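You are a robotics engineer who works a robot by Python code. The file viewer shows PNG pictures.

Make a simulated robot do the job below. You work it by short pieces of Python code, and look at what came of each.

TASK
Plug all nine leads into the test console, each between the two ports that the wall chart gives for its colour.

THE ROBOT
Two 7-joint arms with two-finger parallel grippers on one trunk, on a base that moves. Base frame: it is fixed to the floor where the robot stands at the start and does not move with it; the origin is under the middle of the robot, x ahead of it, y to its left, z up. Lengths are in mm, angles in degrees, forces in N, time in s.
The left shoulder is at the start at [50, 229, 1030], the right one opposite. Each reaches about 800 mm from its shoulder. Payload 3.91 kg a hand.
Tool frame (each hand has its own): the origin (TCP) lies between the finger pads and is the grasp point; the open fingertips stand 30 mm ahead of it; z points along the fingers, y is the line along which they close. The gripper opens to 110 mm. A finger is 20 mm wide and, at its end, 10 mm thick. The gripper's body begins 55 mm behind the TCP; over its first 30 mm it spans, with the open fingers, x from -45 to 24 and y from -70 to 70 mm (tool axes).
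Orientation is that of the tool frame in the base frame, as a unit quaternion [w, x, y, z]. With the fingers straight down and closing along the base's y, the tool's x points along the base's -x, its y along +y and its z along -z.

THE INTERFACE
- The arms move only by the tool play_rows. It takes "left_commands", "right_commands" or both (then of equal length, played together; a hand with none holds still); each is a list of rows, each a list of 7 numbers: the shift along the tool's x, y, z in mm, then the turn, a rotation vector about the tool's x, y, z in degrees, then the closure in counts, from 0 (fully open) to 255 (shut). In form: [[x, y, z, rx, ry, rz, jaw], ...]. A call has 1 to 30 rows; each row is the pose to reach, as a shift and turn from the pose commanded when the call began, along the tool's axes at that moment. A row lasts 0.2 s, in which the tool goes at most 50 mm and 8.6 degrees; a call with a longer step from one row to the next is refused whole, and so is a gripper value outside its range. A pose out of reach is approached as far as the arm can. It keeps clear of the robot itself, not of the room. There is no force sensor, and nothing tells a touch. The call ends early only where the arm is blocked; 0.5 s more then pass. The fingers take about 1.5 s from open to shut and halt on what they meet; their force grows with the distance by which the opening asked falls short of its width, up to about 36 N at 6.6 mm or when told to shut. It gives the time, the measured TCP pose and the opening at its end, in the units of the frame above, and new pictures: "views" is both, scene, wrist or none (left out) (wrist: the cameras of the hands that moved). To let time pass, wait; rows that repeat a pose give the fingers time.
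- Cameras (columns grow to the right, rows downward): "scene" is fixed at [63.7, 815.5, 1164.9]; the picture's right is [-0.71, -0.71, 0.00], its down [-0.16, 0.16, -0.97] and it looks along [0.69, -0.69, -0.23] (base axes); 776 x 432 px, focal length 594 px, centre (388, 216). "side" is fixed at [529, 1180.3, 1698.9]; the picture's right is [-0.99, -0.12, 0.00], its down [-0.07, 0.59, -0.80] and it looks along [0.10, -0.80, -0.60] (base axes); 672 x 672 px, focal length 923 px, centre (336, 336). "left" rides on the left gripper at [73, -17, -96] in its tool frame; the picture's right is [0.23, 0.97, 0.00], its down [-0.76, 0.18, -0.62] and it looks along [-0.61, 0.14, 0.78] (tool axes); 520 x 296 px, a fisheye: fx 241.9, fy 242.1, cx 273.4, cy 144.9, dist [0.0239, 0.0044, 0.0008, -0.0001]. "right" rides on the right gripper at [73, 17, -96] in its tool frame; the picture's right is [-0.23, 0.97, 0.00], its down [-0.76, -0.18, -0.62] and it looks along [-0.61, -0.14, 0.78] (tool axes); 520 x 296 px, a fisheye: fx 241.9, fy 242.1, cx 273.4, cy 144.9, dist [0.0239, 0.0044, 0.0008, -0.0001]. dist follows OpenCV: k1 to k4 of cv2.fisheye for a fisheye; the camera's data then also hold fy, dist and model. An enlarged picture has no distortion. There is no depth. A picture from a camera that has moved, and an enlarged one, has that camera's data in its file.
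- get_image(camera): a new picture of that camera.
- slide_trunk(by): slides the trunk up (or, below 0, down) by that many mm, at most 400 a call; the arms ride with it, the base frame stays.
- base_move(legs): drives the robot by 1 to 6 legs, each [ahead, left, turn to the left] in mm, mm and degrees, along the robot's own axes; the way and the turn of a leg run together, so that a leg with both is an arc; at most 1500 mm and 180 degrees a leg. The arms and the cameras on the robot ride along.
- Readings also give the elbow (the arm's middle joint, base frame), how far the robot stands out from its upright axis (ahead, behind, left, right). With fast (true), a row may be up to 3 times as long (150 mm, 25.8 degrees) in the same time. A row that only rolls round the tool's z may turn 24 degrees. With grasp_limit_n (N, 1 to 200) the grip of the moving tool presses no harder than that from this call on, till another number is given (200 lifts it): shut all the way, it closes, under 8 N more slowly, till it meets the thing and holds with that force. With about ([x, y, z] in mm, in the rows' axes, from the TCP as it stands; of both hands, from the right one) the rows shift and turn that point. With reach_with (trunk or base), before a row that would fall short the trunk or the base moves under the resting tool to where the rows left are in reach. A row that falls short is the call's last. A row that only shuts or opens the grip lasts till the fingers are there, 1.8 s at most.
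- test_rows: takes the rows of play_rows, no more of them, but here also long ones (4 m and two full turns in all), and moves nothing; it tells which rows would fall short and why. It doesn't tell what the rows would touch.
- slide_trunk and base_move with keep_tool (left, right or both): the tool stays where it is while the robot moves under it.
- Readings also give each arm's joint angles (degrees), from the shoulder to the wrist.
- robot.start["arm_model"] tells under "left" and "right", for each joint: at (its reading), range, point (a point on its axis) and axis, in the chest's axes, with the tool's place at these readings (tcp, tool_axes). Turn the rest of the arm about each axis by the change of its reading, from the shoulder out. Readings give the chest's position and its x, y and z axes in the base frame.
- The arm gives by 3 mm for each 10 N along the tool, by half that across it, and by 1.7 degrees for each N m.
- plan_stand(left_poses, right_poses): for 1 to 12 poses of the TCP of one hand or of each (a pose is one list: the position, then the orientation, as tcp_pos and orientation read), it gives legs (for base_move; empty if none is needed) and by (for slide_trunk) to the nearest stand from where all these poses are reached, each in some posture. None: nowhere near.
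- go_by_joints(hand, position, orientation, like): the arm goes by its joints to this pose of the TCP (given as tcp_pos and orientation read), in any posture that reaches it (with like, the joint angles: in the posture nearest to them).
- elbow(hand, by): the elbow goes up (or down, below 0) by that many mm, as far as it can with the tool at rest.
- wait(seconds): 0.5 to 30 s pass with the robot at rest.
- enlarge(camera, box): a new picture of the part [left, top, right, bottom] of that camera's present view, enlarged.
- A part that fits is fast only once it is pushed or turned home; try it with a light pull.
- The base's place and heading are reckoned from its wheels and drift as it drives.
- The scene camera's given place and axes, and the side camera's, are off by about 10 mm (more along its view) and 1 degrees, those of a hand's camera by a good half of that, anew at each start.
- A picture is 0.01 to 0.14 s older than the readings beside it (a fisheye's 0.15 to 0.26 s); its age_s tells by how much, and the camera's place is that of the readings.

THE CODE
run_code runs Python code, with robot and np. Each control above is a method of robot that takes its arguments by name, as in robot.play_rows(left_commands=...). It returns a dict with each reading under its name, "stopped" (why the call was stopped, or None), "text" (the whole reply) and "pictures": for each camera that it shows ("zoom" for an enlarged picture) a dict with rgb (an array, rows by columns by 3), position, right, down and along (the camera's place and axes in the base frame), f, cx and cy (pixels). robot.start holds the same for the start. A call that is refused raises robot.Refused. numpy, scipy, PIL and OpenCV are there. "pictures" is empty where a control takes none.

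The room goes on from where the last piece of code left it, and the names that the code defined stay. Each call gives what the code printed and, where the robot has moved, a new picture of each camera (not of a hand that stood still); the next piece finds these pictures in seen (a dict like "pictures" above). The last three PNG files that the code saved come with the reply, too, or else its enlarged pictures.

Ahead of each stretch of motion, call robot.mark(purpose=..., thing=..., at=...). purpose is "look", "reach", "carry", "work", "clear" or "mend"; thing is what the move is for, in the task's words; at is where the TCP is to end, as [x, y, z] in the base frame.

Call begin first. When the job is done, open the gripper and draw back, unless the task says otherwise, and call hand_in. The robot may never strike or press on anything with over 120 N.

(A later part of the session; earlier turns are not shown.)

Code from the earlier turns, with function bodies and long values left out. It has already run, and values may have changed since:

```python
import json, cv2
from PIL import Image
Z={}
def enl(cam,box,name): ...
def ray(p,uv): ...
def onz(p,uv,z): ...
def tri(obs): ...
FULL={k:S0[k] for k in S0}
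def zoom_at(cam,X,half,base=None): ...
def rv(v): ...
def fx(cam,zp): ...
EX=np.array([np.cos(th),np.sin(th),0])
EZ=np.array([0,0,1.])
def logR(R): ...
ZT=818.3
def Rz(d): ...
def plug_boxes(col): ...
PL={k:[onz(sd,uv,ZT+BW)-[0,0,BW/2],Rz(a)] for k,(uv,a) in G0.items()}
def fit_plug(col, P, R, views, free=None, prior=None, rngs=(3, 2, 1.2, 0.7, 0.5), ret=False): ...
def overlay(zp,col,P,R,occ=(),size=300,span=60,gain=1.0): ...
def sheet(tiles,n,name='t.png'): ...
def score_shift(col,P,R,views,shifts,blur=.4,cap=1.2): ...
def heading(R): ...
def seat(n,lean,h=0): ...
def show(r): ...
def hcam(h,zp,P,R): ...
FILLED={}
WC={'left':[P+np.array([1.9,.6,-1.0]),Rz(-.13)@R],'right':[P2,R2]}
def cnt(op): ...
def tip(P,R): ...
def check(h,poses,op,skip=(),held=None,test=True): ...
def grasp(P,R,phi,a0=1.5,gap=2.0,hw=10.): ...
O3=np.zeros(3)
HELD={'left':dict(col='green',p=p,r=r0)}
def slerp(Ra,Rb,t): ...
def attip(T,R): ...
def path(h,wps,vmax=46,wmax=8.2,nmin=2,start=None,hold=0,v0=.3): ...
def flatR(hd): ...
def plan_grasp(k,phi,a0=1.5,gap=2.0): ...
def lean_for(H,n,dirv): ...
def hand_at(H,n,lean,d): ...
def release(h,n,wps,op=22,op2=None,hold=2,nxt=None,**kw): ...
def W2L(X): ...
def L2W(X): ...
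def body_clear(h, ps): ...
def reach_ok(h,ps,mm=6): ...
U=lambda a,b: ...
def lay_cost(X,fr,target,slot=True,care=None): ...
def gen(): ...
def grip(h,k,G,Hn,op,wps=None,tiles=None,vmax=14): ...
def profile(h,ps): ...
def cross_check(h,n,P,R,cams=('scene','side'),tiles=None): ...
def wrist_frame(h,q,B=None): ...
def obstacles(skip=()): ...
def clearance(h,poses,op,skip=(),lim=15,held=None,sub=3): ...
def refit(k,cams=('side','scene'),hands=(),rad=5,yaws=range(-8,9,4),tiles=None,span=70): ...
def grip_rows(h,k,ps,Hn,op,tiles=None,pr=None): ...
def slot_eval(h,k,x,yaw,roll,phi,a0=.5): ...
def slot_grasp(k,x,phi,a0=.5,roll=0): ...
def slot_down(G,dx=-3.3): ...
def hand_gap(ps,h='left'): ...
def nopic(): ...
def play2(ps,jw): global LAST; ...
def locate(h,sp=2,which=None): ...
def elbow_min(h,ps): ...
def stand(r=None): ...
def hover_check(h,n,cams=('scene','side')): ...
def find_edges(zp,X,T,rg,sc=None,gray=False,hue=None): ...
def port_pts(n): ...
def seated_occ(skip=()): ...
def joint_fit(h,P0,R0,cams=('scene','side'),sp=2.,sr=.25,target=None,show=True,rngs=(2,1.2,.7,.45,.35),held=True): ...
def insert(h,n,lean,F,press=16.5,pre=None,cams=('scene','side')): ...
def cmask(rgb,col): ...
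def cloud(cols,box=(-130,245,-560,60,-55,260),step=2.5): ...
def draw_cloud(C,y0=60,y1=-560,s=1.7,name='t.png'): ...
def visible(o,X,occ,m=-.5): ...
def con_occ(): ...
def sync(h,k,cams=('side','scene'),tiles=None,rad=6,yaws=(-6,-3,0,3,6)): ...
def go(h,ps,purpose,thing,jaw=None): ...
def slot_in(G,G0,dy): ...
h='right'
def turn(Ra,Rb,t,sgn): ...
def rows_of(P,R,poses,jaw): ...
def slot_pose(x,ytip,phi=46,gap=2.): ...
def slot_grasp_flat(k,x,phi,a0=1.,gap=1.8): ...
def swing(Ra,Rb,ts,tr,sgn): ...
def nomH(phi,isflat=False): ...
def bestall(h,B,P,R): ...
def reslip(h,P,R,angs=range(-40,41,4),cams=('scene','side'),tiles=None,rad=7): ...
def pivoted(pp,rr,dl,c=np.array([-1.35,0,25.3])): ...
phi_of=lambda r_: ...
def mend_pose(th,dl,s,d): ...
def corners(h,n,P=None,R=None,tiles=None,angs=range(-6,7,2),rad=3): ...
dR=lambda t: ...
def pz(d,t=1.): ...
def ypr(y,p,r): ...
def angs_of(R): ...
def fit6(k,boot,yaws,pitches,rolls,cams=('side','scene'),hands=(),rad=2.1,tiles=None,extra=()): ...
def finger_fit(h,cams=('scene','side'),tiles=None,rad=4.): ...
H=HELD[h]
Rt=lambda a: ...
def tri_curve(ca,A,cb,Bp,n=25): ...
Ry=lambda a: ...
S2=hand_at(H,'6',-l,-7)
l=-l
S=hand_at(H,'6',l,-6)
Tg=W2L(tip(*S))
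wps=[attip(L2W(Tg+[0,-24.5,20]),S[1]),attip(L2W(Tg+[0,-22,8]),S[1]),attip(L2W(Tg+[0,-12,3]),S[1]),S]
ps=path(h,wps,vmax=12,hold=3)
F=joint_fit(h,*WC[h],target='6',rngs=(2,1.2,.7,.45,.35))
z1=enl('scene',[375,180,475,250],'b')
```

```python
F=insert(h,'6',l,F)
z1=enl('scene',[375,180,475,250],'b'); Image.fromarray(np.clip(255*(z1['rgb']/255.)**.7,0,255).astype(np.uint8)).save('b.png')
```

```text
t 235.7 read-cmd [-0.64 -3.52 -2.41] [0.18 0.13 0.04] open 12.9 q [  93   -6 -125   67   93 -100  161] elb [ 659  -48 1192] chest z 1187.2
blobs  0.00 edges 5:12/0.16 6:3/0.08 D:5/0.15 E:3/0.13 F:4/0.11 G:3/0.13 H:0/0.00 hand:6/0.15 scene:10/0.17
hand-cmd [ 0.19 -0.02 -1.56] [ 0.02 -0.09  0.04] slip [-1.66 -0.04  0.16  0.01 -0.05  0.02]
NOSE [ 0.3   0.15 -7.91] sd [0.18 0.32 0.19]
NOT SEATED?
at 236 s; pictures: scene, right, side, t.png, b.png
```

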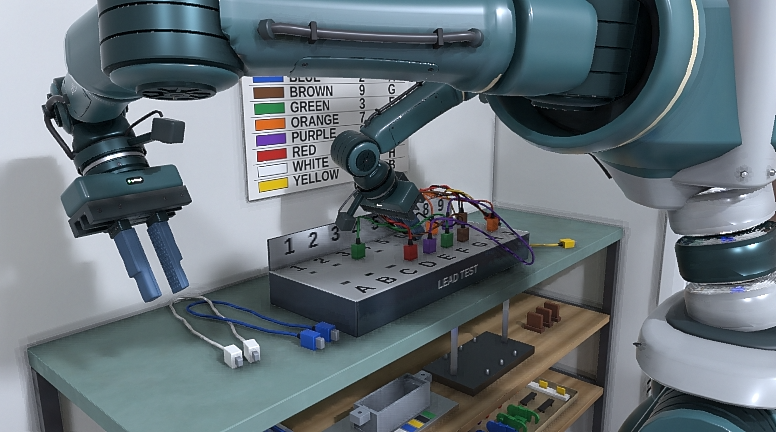

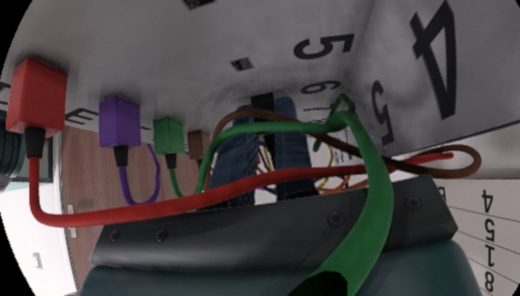

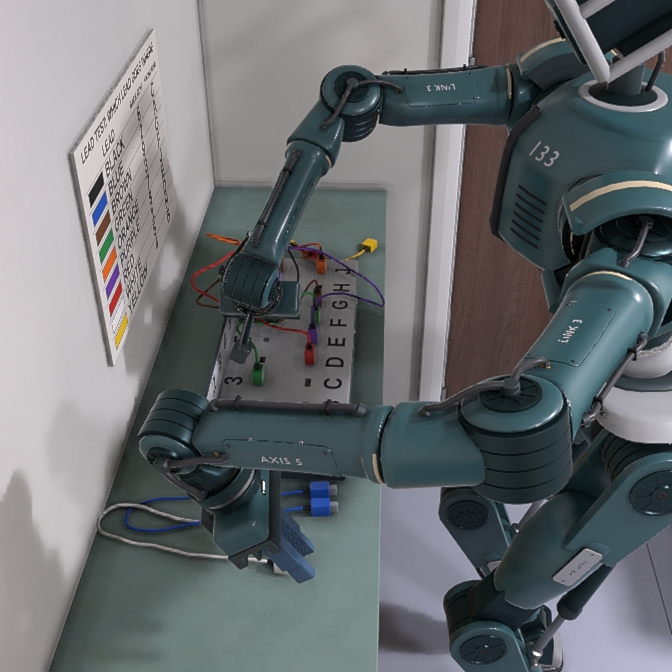

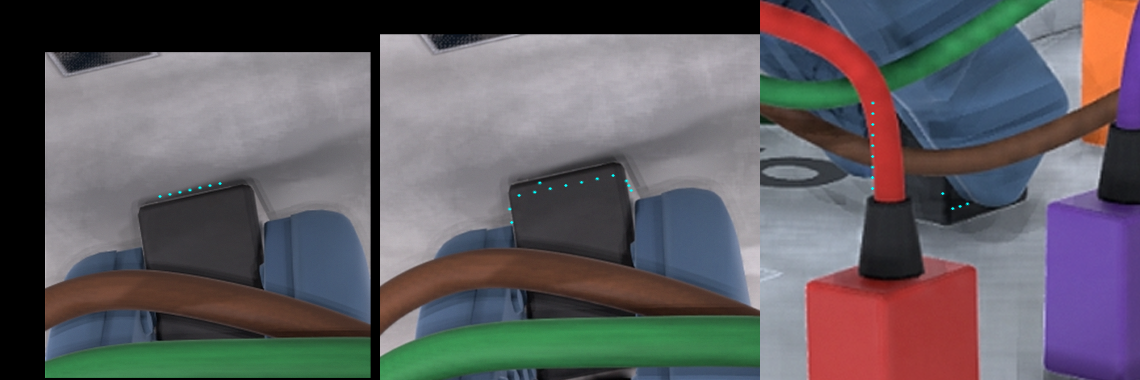

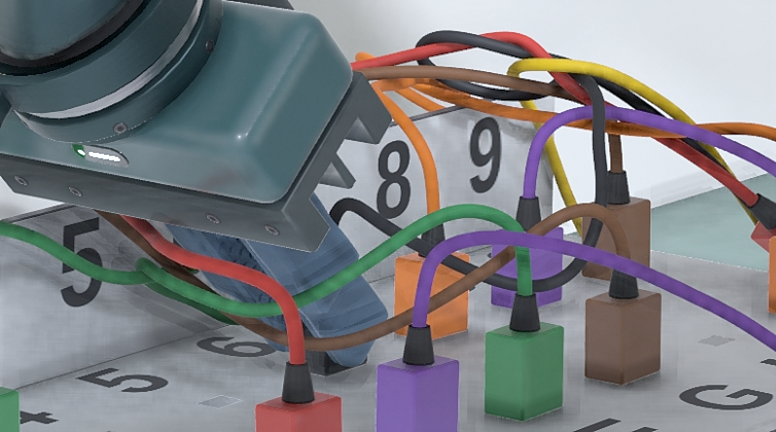

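```python
def show_seat(n,col,cams=('scene','side'),size=400,span=50):
    p_,r_=seat(n,1); return [overlay(fx(c,zoom_at(c,p_,50 if c=='scene' else 56,fx(c,FULL[c]))),col,p_,r_,(),size,span=span,gain=1.5) for c in cams]
sheet(show_seat('6','black',('scene',),600,44),1)
z1=enl('scene',[455,180,535,250],'b'); Image.fromarray(np.clip(255*(z1['rgb']/255.)**.7,0,255).astype(np.uint8)).save('b.png')
z1=enl('side',[285,210,385,310],'a'); Image.fromarray(np.clip(255*(z1['rgb']/255.)**.7,0,255).astype(np.uint8)).save('a.png')
```

```text
at 236 s; pictures: t.png, b.png, a.png
```

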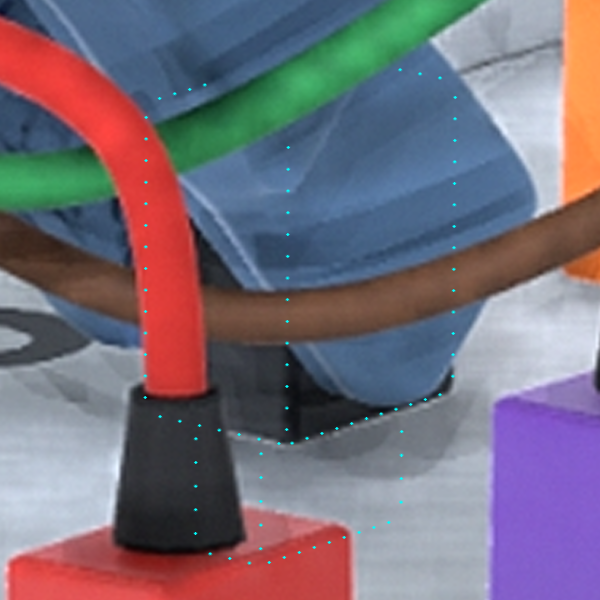

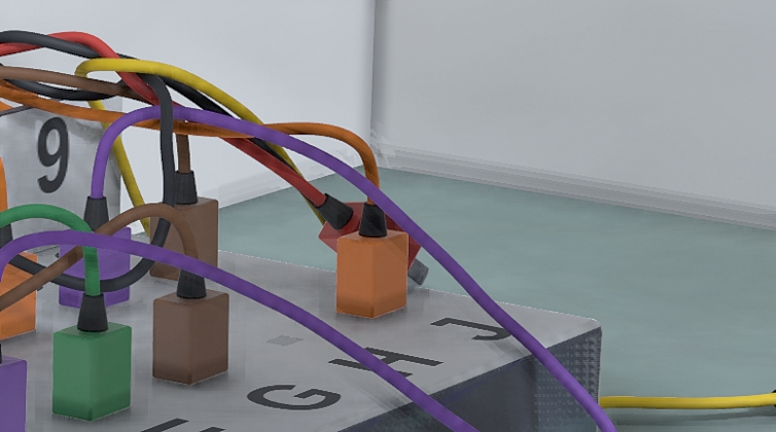

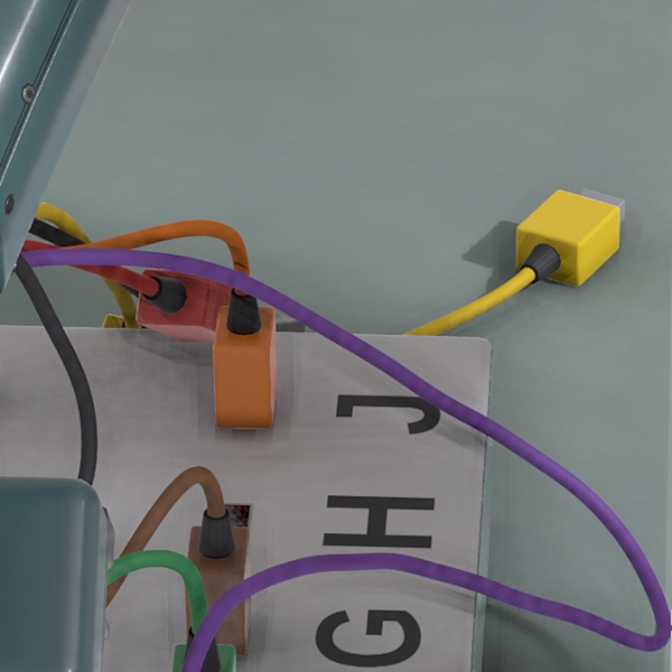

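```python
zs=fx('side',Z['a']); zc2=fx('scene',enl('scene',[535,222,595,262],'c'))
Image.fromarray(np.clip(255*(Z['c']['rgb']/255.)**.7,0,255).astype(np.uint8)).save('c.png')
for k in ('yellow1','black1'): PL[k][0]=L2W([20,-470,-30])
b_red,e=tri([(zs,(152,289)),(fx('scene',Z['b']),(327,203))]); print(W2L(b_red),e)
b_y=onz(zs,(535,271),ZT+9); print(W2L(b_y))
FILLED['6']='black'
tiles=[]; fit6('yellow2',b_y,range(-135,-104,5),[0,5,10],[70,80,90,100,110],rad=4.2,tiles=tiles)
fit6('red1',b_red,range(-170,-99,10),[25,35,45,55],range(0,180,15),rad=1.4,tiles=tiles); sheet(tiles,4)
```

```text
[  23.55 -402.44   28.38] [0.4, 0.4]
[ -67.94 -538.54  -46.59]
yellow2 [ -76.3  -559.01  -48.36] ypr [-113.2    0.5   89. ] low -0.0 score 0.86 rms 0.12 n 176
red1 [  14.26 -413.43   15.85] ypr [-115.7   36.5   82. ] low 55.2 score 0.70 rms 0.16 n 71
at 236 s; pictures: c.png, t.png
```

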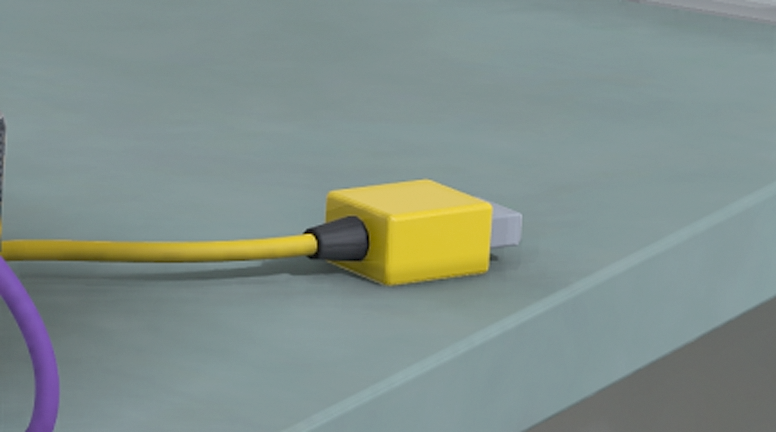

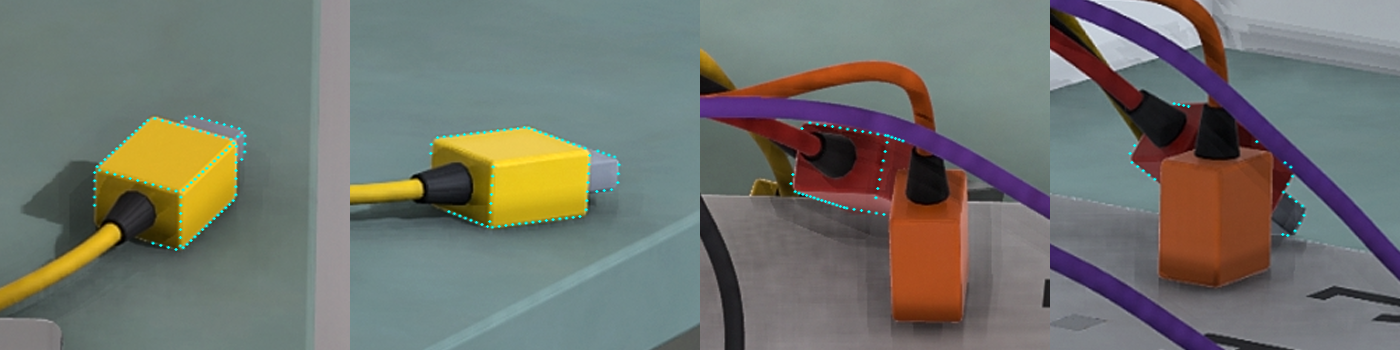

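```python
k='yellow2'; PL[k]=[np.r_[PL[k][0][:2],ZT+7],flatR(heading(PL[k][1]))]
for phi in (42,45,48):
    G,Hn=plan_grasp(k,phi,a0=2.5,gap=1.5); Sx=hand_at(Hn,'4',lean_for(Hn,'4',-EX),11)
    print(phi,bestall(h,stand(),*G),clearance(h,[G],28,skip=(k,),lim=30),'\n    ',bestall(h,stand(),*Sx),body_clear(h,[Sx]),clearance(h,[Sx],28,lim=20))
G,Hn=plan_grasp(k,45,a0=2.5,gap=1.5); pre=(G[0]+EZ*20-G[1][:,2]*8,G[1])
P,R=WC[h]; WC[h]=[P-EZ*1.5,R]; P,R=WC[h]; Ts=W2L(tip(P,R)); Rv=grasp(O3,Rz(-100),38)[1]; Rt=lambda a,b:swing(R,Rv,a,b,-1); print(np.degrees(logR(Rt(1,0).T@Rt(1,.5)))*2)
wps=[attip(L2W(Ts+[0,13,22]),R),attip(L2W([68,-228,82]),R),attip(L2W([66,-245,130]),Rt(.4,.16)),attip(L2W([60,-285,160]),Rt(.9,.55)),attip(L2W([45,-335,165]),Rt(1,1))]
wpsB=[attip(L2W([-10,-440,140]),slerp(Rv,G[1],.4)),attip(L2W([-58,-520,65]),slerp(Rv,G[1],.85)),pre]
ps=path(h,wps+wpsB); check(h,ps,22,skip=('6',),test=True); profile(h,ps[::3]); print(elbow_min(h,ps))
```

```text
42 17 [  90   53 -129  106   74  -95   -4] | 7 [ 12 -14  21 106 117 108  76] {('finger', 'table'): (1.5, 0), ('rail', 'console'): (20.0, 0), ('rail', 'yellow1'): (28.8, 0), ('rail', 'black1'): (24.7, 0), ('rail', 'black1n'): (25.6, 0)} 
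     30 [  85   10 -115  110   29  -85  116] | 19 [  96    4 -126  110 -144   77  -53] 99.52462711136786 {('finger', 'console'): (1.1, 0), ('finger', 'plug3'): (12.7, 0), ('finger', 'plugE'): (16.0, 0), ('finger', 'plugD'): (12.6, 0), ('rail', 'plugE'): (15.5, 0), ('rail', 'plugD'): (15.5, 0)}
45 17 [  88   51 -127  105   74  -98   -4] | 8 [ 12 -14  20 105 114 107  77] {('finger', 'table'): (1.5, 0), ('rail', 'console'): (14.4, 0), ('rail', 'yellow1'): (23.7, 0), ('rail', 'red1n'): (27.6, 0), ('rail', 'black1'): (21.3, 0), ('rail', 'black1n'): (22.8, 0)} 
     31 [  86   11 -115  109   33  -82  115] | 22 [  95    6 -123  109 -142   76  -57] 107.05710948871638 {('finger', 'console'): (1.4, 0), ('finger', 'plug3'): (12.3, 0), ('finger', 'plugE'): (18.2, 0), ('finger', 'plugD'): (15.3, 0), ('rail', 'plugE'): (19.4, 0), ('rail', 'plugD'): (19.4, 0)}
48 15 [  90   48 -131  103   76  -98   -3] | 8 [ 12 -15  19 103 111 106  78] {('finger', 'table'): (1.5, 0), ('rail', 'console'): (8.2, 0), ('rail', 'yellow1'): (18.8, 0), ('rail', 'red1'): (28.7, 0), ('rail', 'red1n'): (22.8, 0), ('rail', 'black1'): (18.0, 0), ('rail', 'black1n'): (20.8, 0), ('flange', 'console'): (24.3, 0), ('flange', 'plugJ'): (22.3, 0), ('flange', 'red1'): (25.4, 0), ('flange', 'red1n'): (29.7, 0), ('wrist', 'plugJ'): (22.7, 0), ('wrist', 'red1'): (26.7, 0)} 
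     32 [  85   12 -112  109   35  -82  110] | 24 [  93    8 -120  109 -139   76  -62] 115.03440961896376 {('finger', 'console'): (1.8, 0), ('finger', 'plug3'): (12.0, 0), ('finger', 'plugD'): (18.2, 0)}
[   0.      0.   -169.76]
33 rows; ik: min margin 7, max step 9, end [ 100   48 -138  107   81  -94   -3], none at []
  clear: {('cam', 'sign'): (11.7, 0), ('cam', 'plug3'): (13.8, 0), ('finger', 'yellow2'): (13.2, 32)}
  test: every row is in reach
12/260 13/261 15/253 15/233 15/225 15/229 15/245 15/263 14/241 11/202 13/201
-360.189685505466
at 236 s; pictures: scene, side
```

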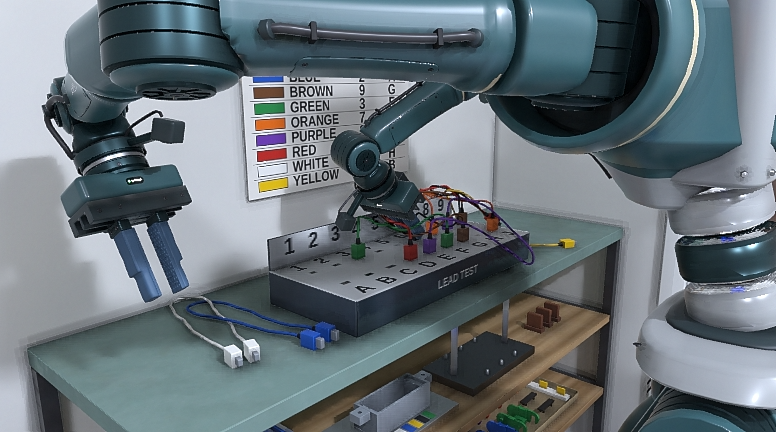

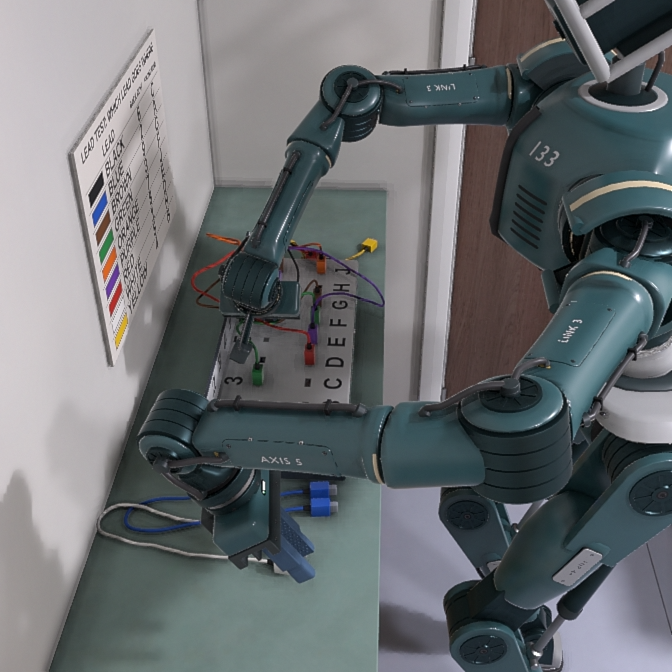

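```python
release(h,'6',wps,op=22,op2=30,hold=3,nxt=('reach','yellow lead',G[0]))
def gam(z,name,g=.6): Image.fromarray(np.clip(255*(z['rgb']/255.)**g,0,255).astype(np.uint8)).save(name+'.png')
gam(enl('right',[110,0,400,230],'a'),'a'); gam(enl('scene',[350,150,540,270],'b'),'b',.75); gam(enl('side',[180,210,390,400],'c'),'c',.75)
```

```text
t 242.3 read-cmd [-0.42 -3.15  1.44] [-0.15  0.06  0.01] open 29.8 q [ 115   15 -121   88  108 -106  -14] elb [ 643 -165 1312] chest z 1191.0
at 242 s; pictures: scene, right, side, a.png, b.png, c.png
```

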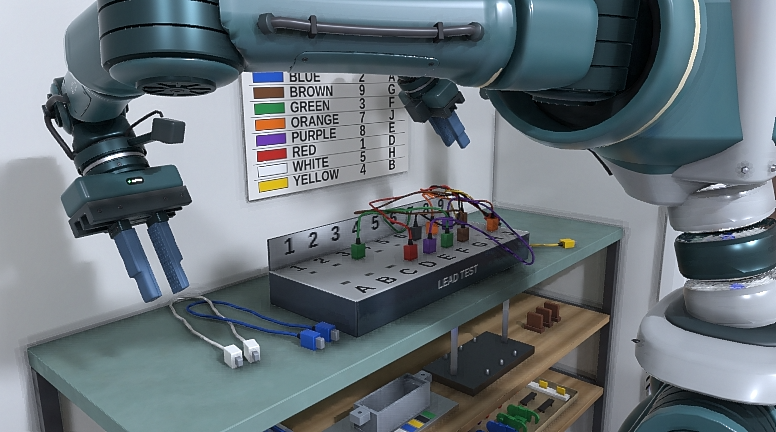

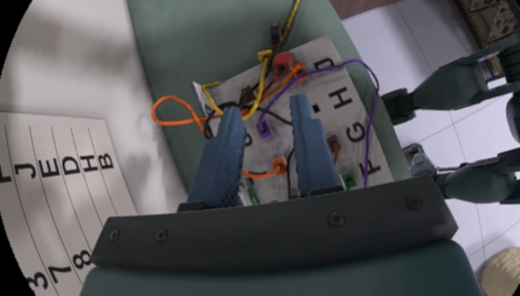

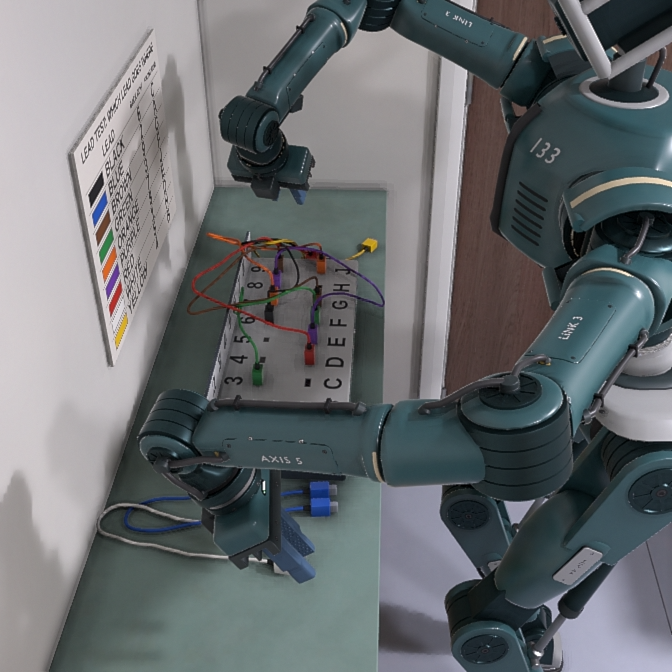

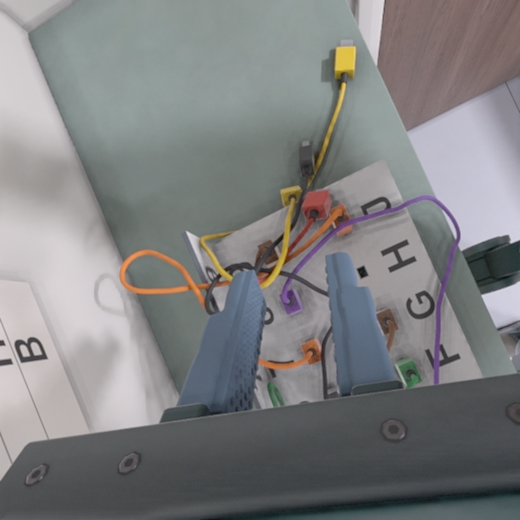

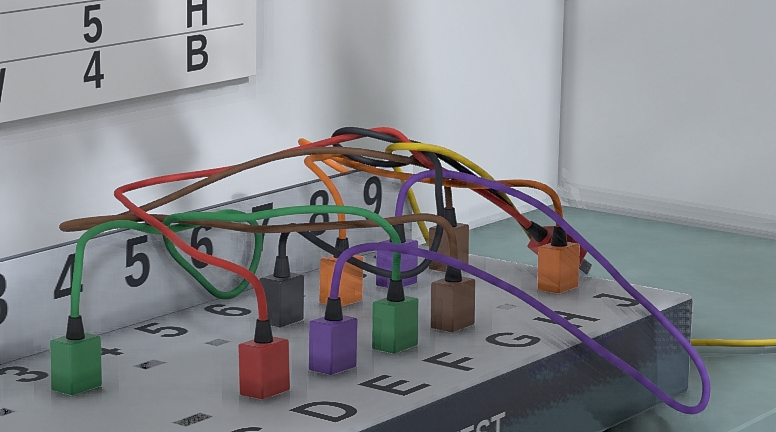

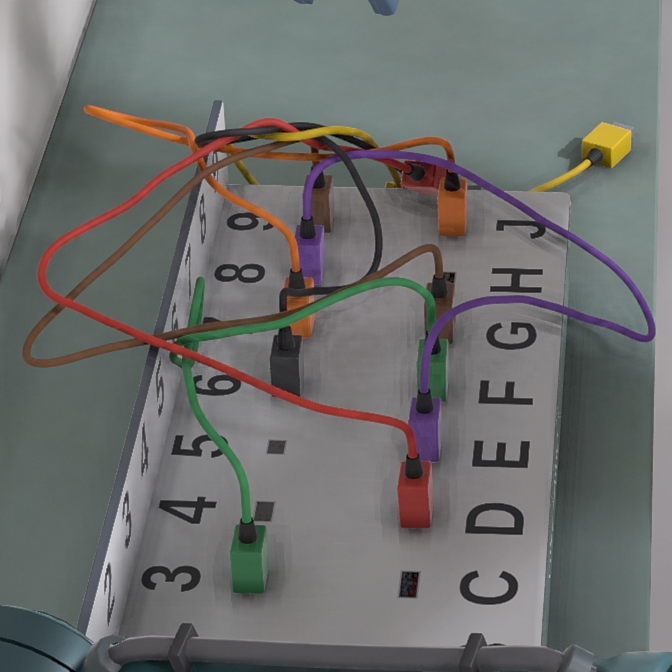

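```python
gam(enl('right',[195,10,325,140],'a'),'a',.55); gam(enl('scene',[415,175,505,235],'b'),'b',.7); gam(enl('side',[232,215,332,315],'c'),'c',.7)
```

```text
at 242 s; pictures: a.png, b.png, c.png
```

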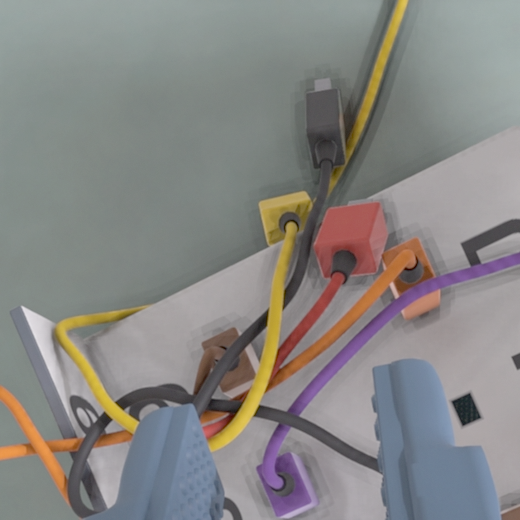

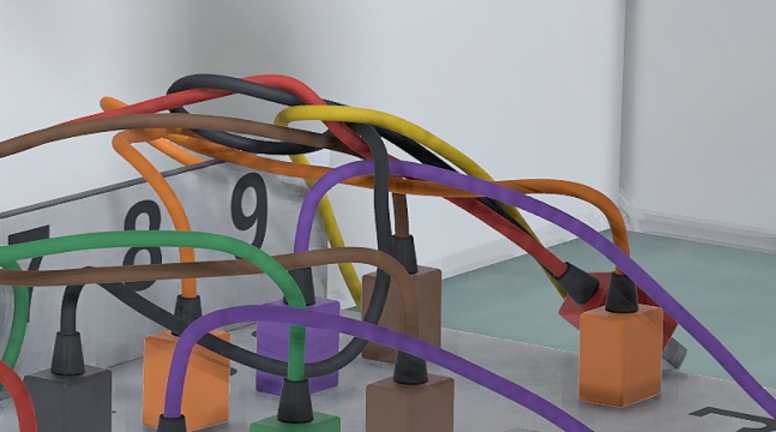

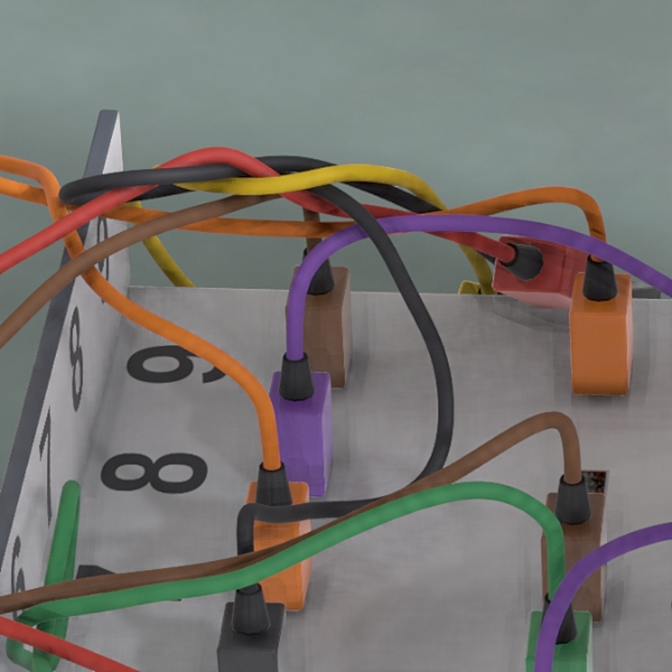

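```python
F=joint_fit(h,*WC[h],held=False,show=False,rngs=(3,2,1.2,.7,.45,.35)); WC[h]=[F['P'],F['R']]
zh=hcam(h,enl('right',[195,10,325,140],'a'),*WC[h])
def fit_ray(k,zp,uv,depths,yaws,pitches,rolls,tiles=None,extra_occ=()):
    """one hand picture: uv is where the cable leaves the boot"""
    col=k[:-1]; o,d_=ray(zp,uv); occ=con_occ()+seated_occ()+list(extra_occ); V=[(zp,occ)]; bs=(-1,)
    e1=np.cross(d_,EZ+EX*.3); e1/=np.linalg.norm(e1); e2=np.cross(d_,e1); sh=np.array([d_*t+e1*a+e2*b for t in depths for a in(-1,0,1) for b in(-1,0,1)]); t0=np.mean(depths)
    for y in yaws:
        for p_ in pitches:
            for r_ in rolls:
                R_=ypr(y,p_,r_); P_=o+d_*t0+R_[:,0]*21; s=score_shift(col,P_,R_,V,sh-d_*t0,blur=.7); i=s.argmax()
                if s[i]>bs[0]: bs=(s[i],P_+sh[i]-d_*t0,R_)
    p_,r_,inf=fit_plug(col,bs[1],bs[2],V,prior=[5,5,5,8,8,8],rngs=(1.5,1,.7)); PL[k]=[p_,r_]
    low=min((p_+r_@[a,b,c])[2] for B_ in plug_boxes(col) for a in B_[:2] for b in B_[2:4] for c in B_[4:])-ZT
    print(k,W2L(p_),'ypr',angs_of(r_),'low %.1f score %.2f rms %.2f n %d'%(low,bs[0],inf['rms'],inf['n']))
    if tiles is not None: tiles.append(overlay(zp,col,p_,r_,occ,400,span=70,gain=2.))
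o,d_=ray(zh,(326,163)); tt=(ZT+30-o[2])/d_[2]; tiles=[]
fit_ray('black1',zh,(326,163),np.arange(tt-25,tt+20,4),range(-130,-89,8),range(10,61,10),(-15,0,15),tiles)
o,d_=ray(zh,(291,226)); tt=(ZT+55-o[2])/d_[2]
fit_ray('yellow1',zh,(291,226),np.arange(tt-30,tt+25,4),range(-140,-59,15),range(50,91,10),range(60,121,12),tiles); sheet(tiles,2)
```

```text
blobs  0.00 edges 7:2/0.12 8:2/0.11 9:3/0.16 F:1/0.07 G:1/0.13 H:11/0.19 J:3/0.09
hand-cmd [-1.73 -1.3   3.35] [-0.07  0.05  0.04] slip 
black1 [   1.55 -484.46  -48.81] ypr [-105.3   24.4   -0.7] low -10.0 score 0.67 rms 0.18 n 76
yellow1 [  31.85 -449.64  -28.18] ypr [-83.6  59.3 105.3] low 6.0 score 0.85 rms 0.16 n 25
at 242 s; pictures: a.png, t.png
```

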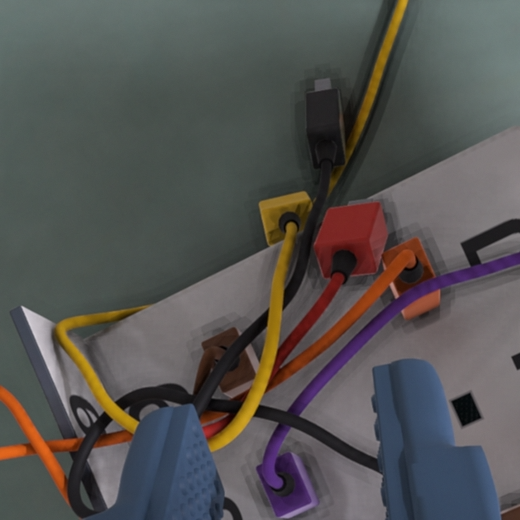

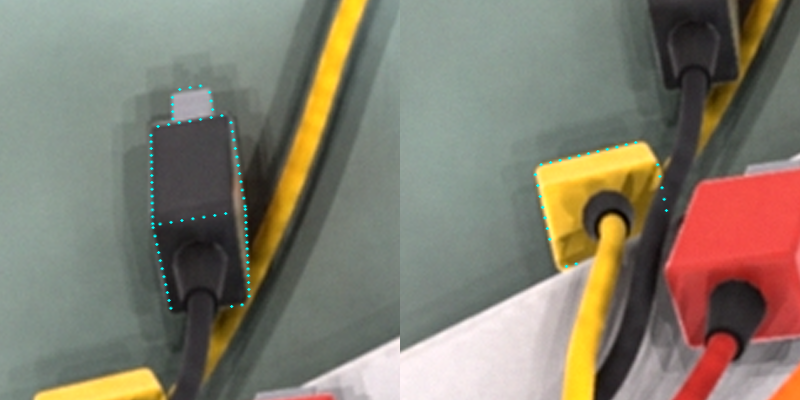

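```python
PL['black1'][0]=PL['black1'][0]-ray(zh,(326,163))[1]*10
G,Hn=plan_grasp('yellow2',45,a0=2.5,gap=1.5); pre=(G[0]+EZ*20-G[1][:,2]*8,G[1]); wpsB[-1]=pre
ps=path(h,wpsB,hold=3); check(h,ps,30,test=False); print(clearance(h,[G],30,lim=30,skip=('yellow2',)))
go(h,ps,'reach','yellow lead',jaw=cnt(30))
tiles=[]; sync(h,'yellow2',tiles=tiles,rad=5,yaws=(-3,0,3)); d=finger_fit(h,tiles=tiles); sheet([cv2.resize(t,(380,380)) for t in tiles],4)
```

```text
14 rows; ik: min margin 9, max step 8, end [  95   50 -133  107   78  -97   -3], none at []
  clear: {('finger', 'yellow2'): (14.1, 13)}
{('finger', 'table'): (1.5, 0), ('rail', 'console'): (14.4, 0), ('rail', 'red1n'): (27.6, 0), ('rail', 'black1'): (18.3, 0), ('rail', 'black1n'): (27.5, 0)}
t 245.2 read-cmd [ 1.19 -2.27 -2.56] [ 0.18 -0.03  0.01] open 29.8 q [  94   51 -131  107   77  -98   -4] elb [ 586 -337 1189] chest z 1187.4
yellow2 [ 647.99 -280.74  825.54] [ -76.35 -559.03  -48.35] moved [-0.04 -0.02  0.24] hd -113.4 zrow [-0.01  1.    0.01] score 0.85 rms 0.14 n 155
yellow2 seen-known [-1.1  -0.95  0.61] yaw -0.2 score 0.97 rms 0.08 n 66
fingers seen - cmd [-0.26 -0.73 -3.1 ] score 81.9 of 105
at 245 s; pictures: scene, right, side, t.png
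```

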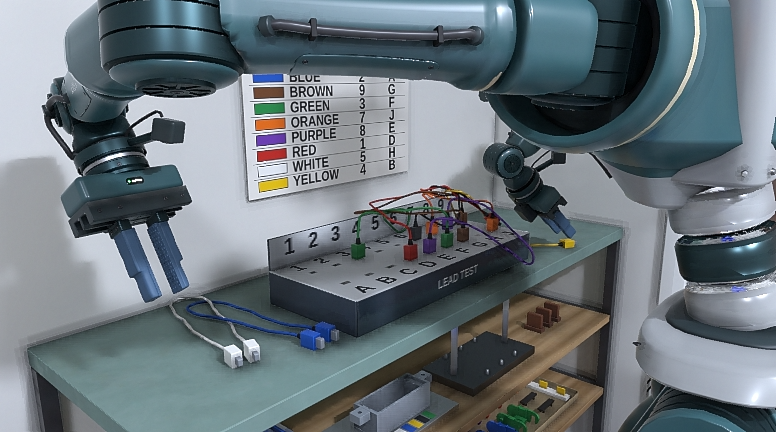

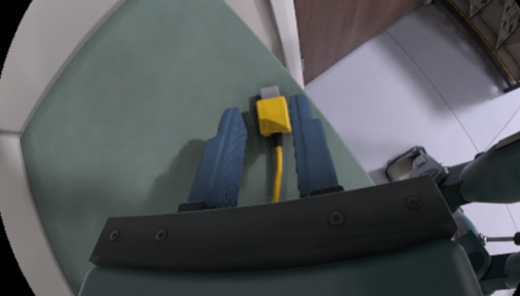

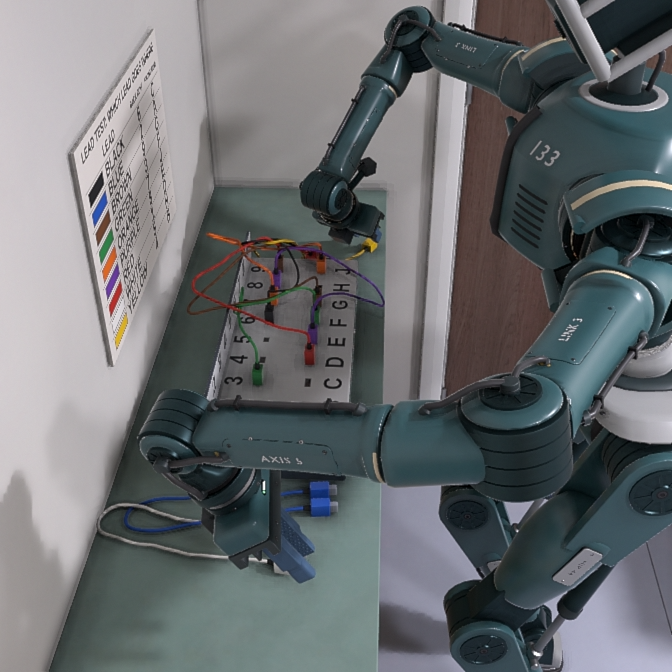

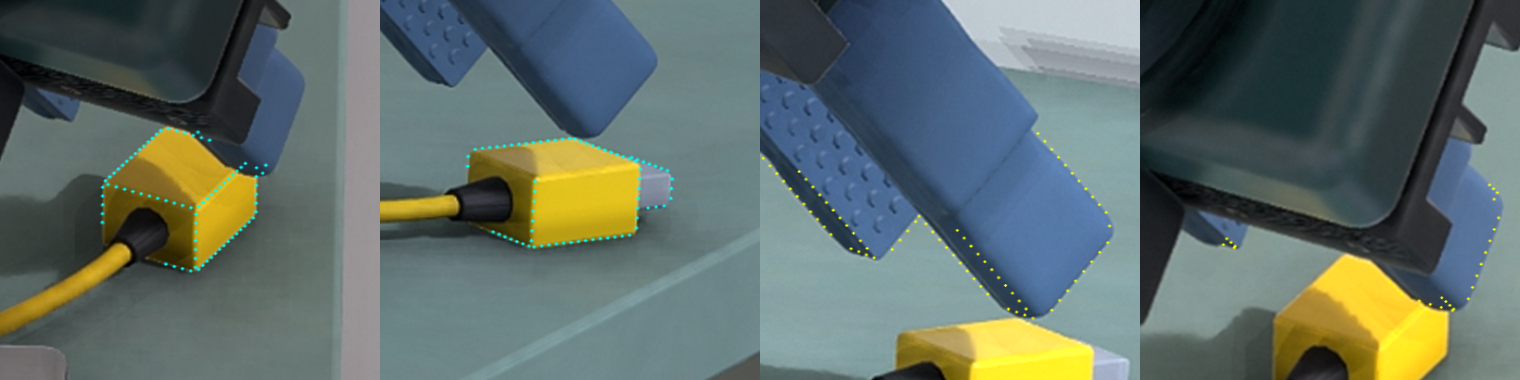

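```python
WC[h][0]=WC[h][0]+d*.88; k='yellow2'; G,Hn=plan_grasp(k,45,a0=2.3,gap=1.4)
tiles=[]; grip(h,k,G,Hn,30,tiles=tiles,vmax=12)
H=HELD[h]; d=finger_fit(h,cams=('scene',),tiles=tiles); sheet([cv2.resize(t,(450,450)) for t in tiles],2)
```

```text
t 247.1 read-cmd [ 0.74 -3.37  0.91] [ 0.08 -0.19 -0.27] open 18.7 q [  87   52 -126  104   73  -98   -4] elb [ 576 -340 1168] chest z 1190.8
in hand: off [-0.47  0.01 -0.15] [-0.01  0.24  0.04] sd [0.19 0.51 0.12 0.3  0.26 0.56] rms 0.12 n 30
fingers seen - cmd [-0.03  0.06  0.39] score 49.9 of 75
at 247 s; pictures: scene, right, side, t.png
```

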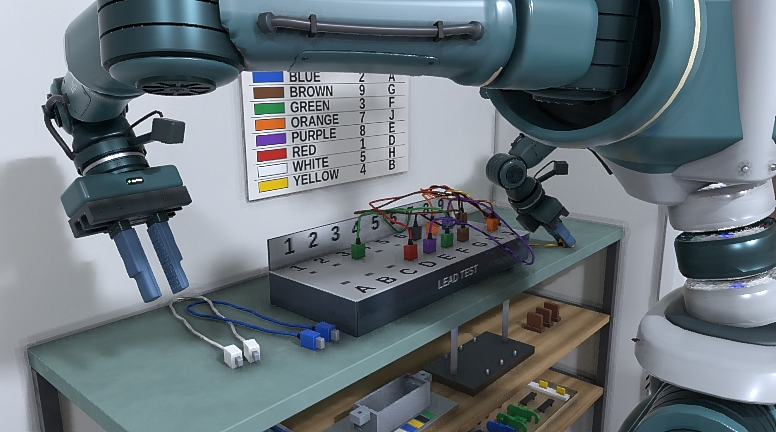

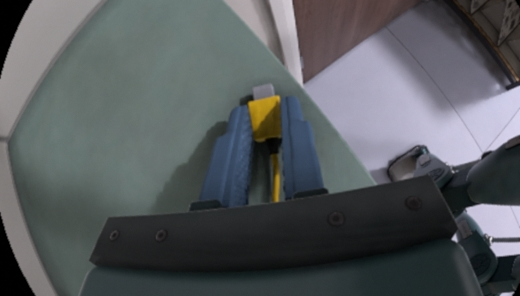

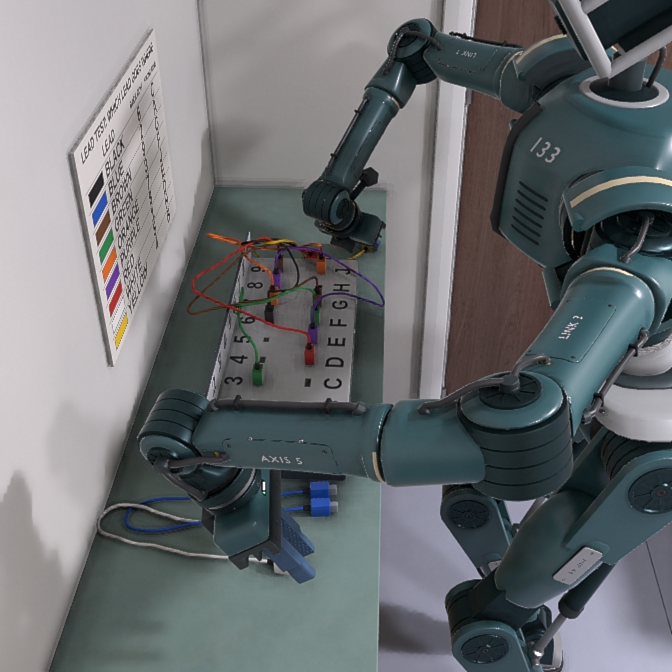

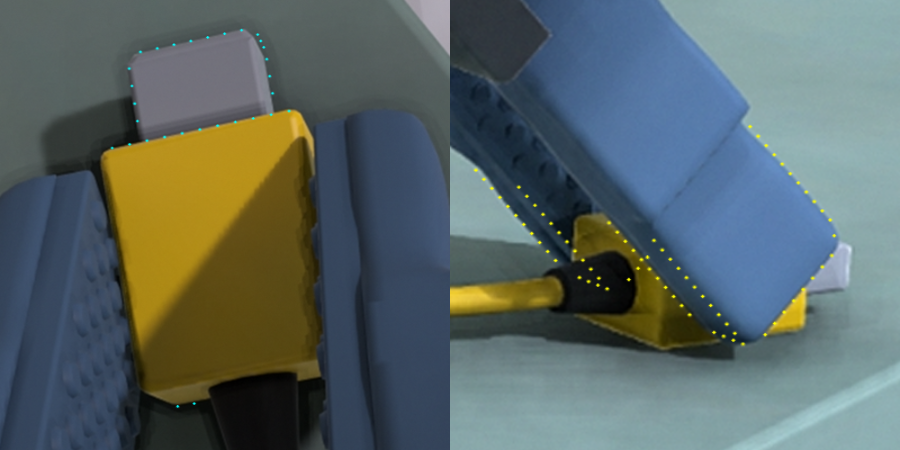

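```python
H=HELD[h]; l=lean_for(H,'4',-EX); S=hand_at(H,'4',l,-7); P,R=WC[h]; T0=W2L(tip(P,R)); Tg=W2L(tip(*S))
def ori(hd,pitch):
    """hand's turn for a held plug with this heading (world) and nose-down pitch"""
    return Rz(hd)@rv([0,pitch,0])@Rz(-hd0)@R0_
R0_=R; hd0=heading(R@H['r']); print(hd0,np.degrees(logR(ori(-176.25,90)@S[1].T)))
wpsA=[attip(L2W(T0+[3,-3,18]),R),attip(L2W([-35,-598,-5]),ori(-108,5)),attip(L2W([35,-630,18]),ori(-100,12)),attip(L2W([100,-612,62]),ori(-96,24)),attip(L2W([108,-535,135]),ori(-100,50))]
ps=path(h,wpsA,vmax=30,v0=.2); check(h,ps,19,held=(H['p'],H['r']),test=False); profile(h,ps[::2])
go(h,ps,'carry','yellow lead')
gam(enl('side',[200,150,400,350],'a'),'a',.75); gam(enl('scene',[400,120,600,270],'b'),'b',.75)
```

```text
-113.15196143688821 [ 0.02 -0.36  0.01]
15 rows; ik: min margin 16, max step 8, end [ 106   59 -107   81  103  -86  -56], none at []
  clear: {('finger', 'table'): (7.4, 0), ('plug', 'table'): (5.8, 0)}
17/203 16/228 20/269 24/314 28/355 30/364 30/361 31/358
t 250.7 read-cmd [-0.24 -2.78  1.56] [ 0.04 -0.15 -0.33] open 18.7 q [ 107   60 -107   80  103  -86  -56] elb [ 544 -367 1231] chest z 1189.0
at 251 s; pictures: scene, right, side, a.png, b.png
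```

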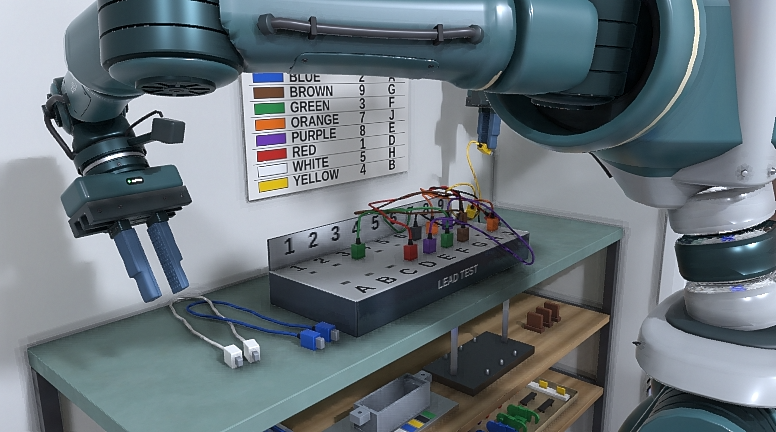

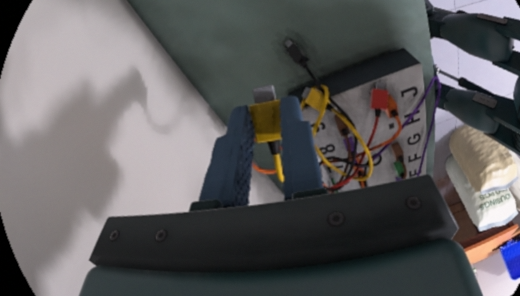

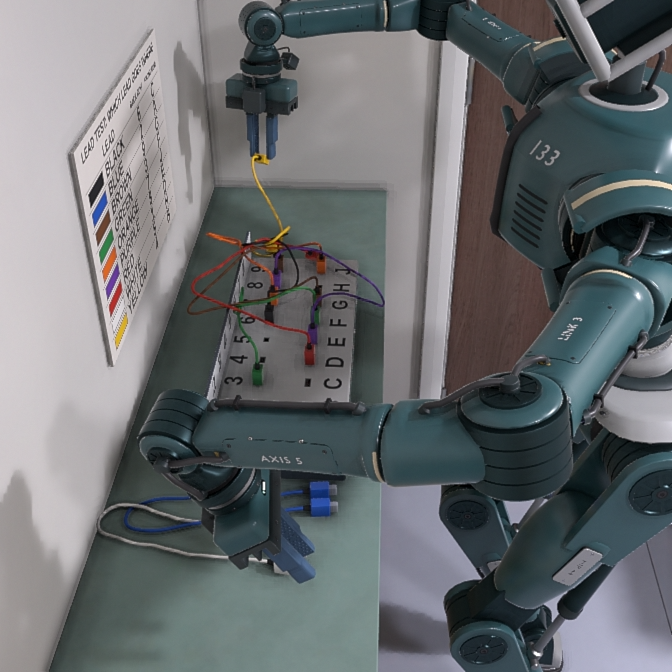

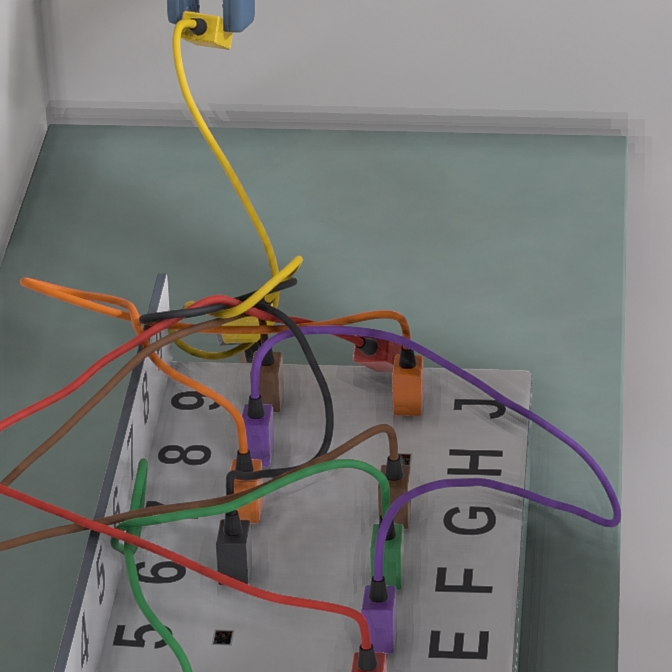

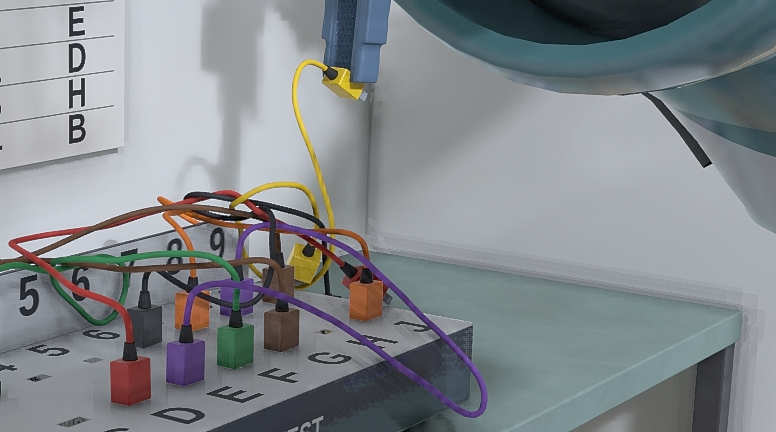

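```python
gam(enl('right',[265,25,425,200],'a'),'a',.55); gam(enl('scene',[430,170,510,235],'b'),'b',.7)
tiles=[]; pp,rr=reslip(h,*WC[h],angs=range(-40,13,4),tiles=tiles); print(H['p'],phi_of(H['r'])); sheet(tiles,2)
```

```text
turn 12 score 0.59 rms 0.13 n 148 p [-5.13 -0.96 30.83] axis in hand [ 0.89 -0.01  0.46] phi 27.5
[-2.99 -0.15 29.08] 44.96198901809761
at 251 s; pictures: a.png, b.png, t.png
```

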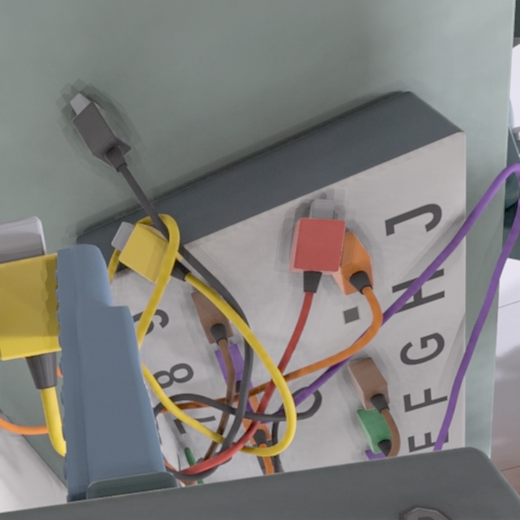

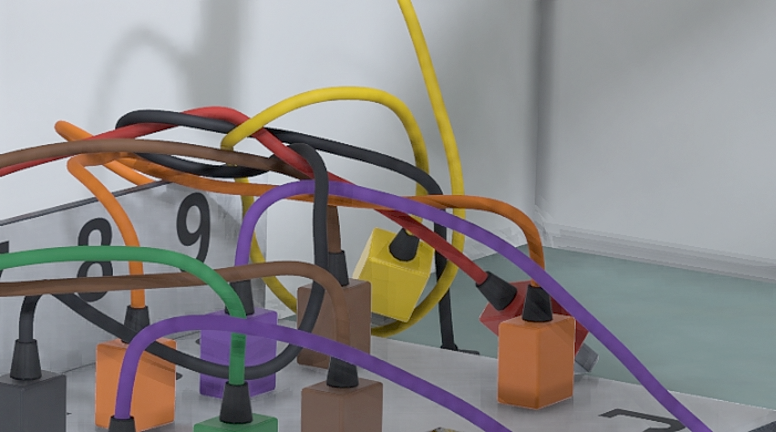

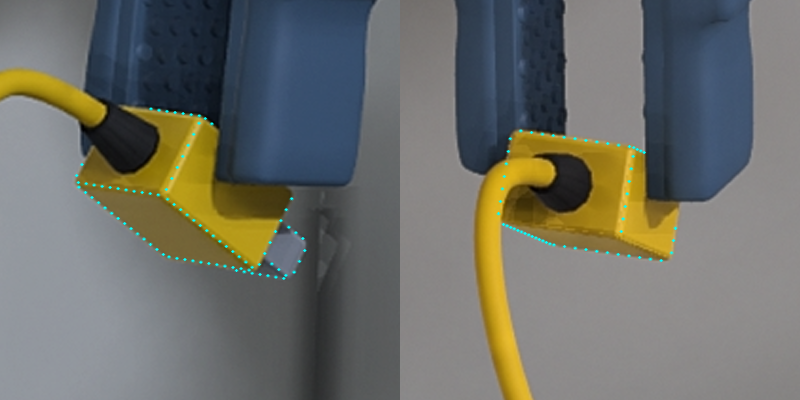

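```python
H['p'],H['r']=pp,rr; P,R=WC[h]; Rt=lambda a:slerp(R,S[1],a); print(np.degrees(np.linalg.norm(logR(R.T@S[1]))))
wps=[attip(L2W([106,-465,158]),Rt(.35)),attip(L2W([102,-370,165]),Rt(.75)),attip(L2W([92,-265,150]),Rt(1)),attip(L2W([74,-172,118]),S[1]),attip(L2W([69,-148,85]),S[1]),attip(L2W([70,-147,44]),S[1])]
ps=path(h,wps,vmax=30,v0=.2,hold=3); check(h,ps,19,held=(H['p'],H['r']),test=False); profile(h,ps[::2])
go(h,ps,'carry','yellow lead')
gam(enl('side',[180,190,400,410],'a'),'a',.75); gam(enl('scene',[330,140,550,280],'b'),'b',.75)
```

```text
84.53686124775726
24 rows; ik: min margin 17, max step 16, end [ 75  16 -98 112  28 -92 100], none at []
  clear: {}
32/356 35/332 43/286 32/238 22/191 17/157 18/138 22/123 27/110 31/108 32/108 32/108
t 255.5 read-cmd [-0.36 -2.09  0.88] [ 0.13 -0.16  0.13] open 18.7 q [  89   13 -110  113   37  -85  111] elb [ 665 -152 1173] chest z 1184.1
at 256 s; pictures: scene, right, side, a.png, b.png
```

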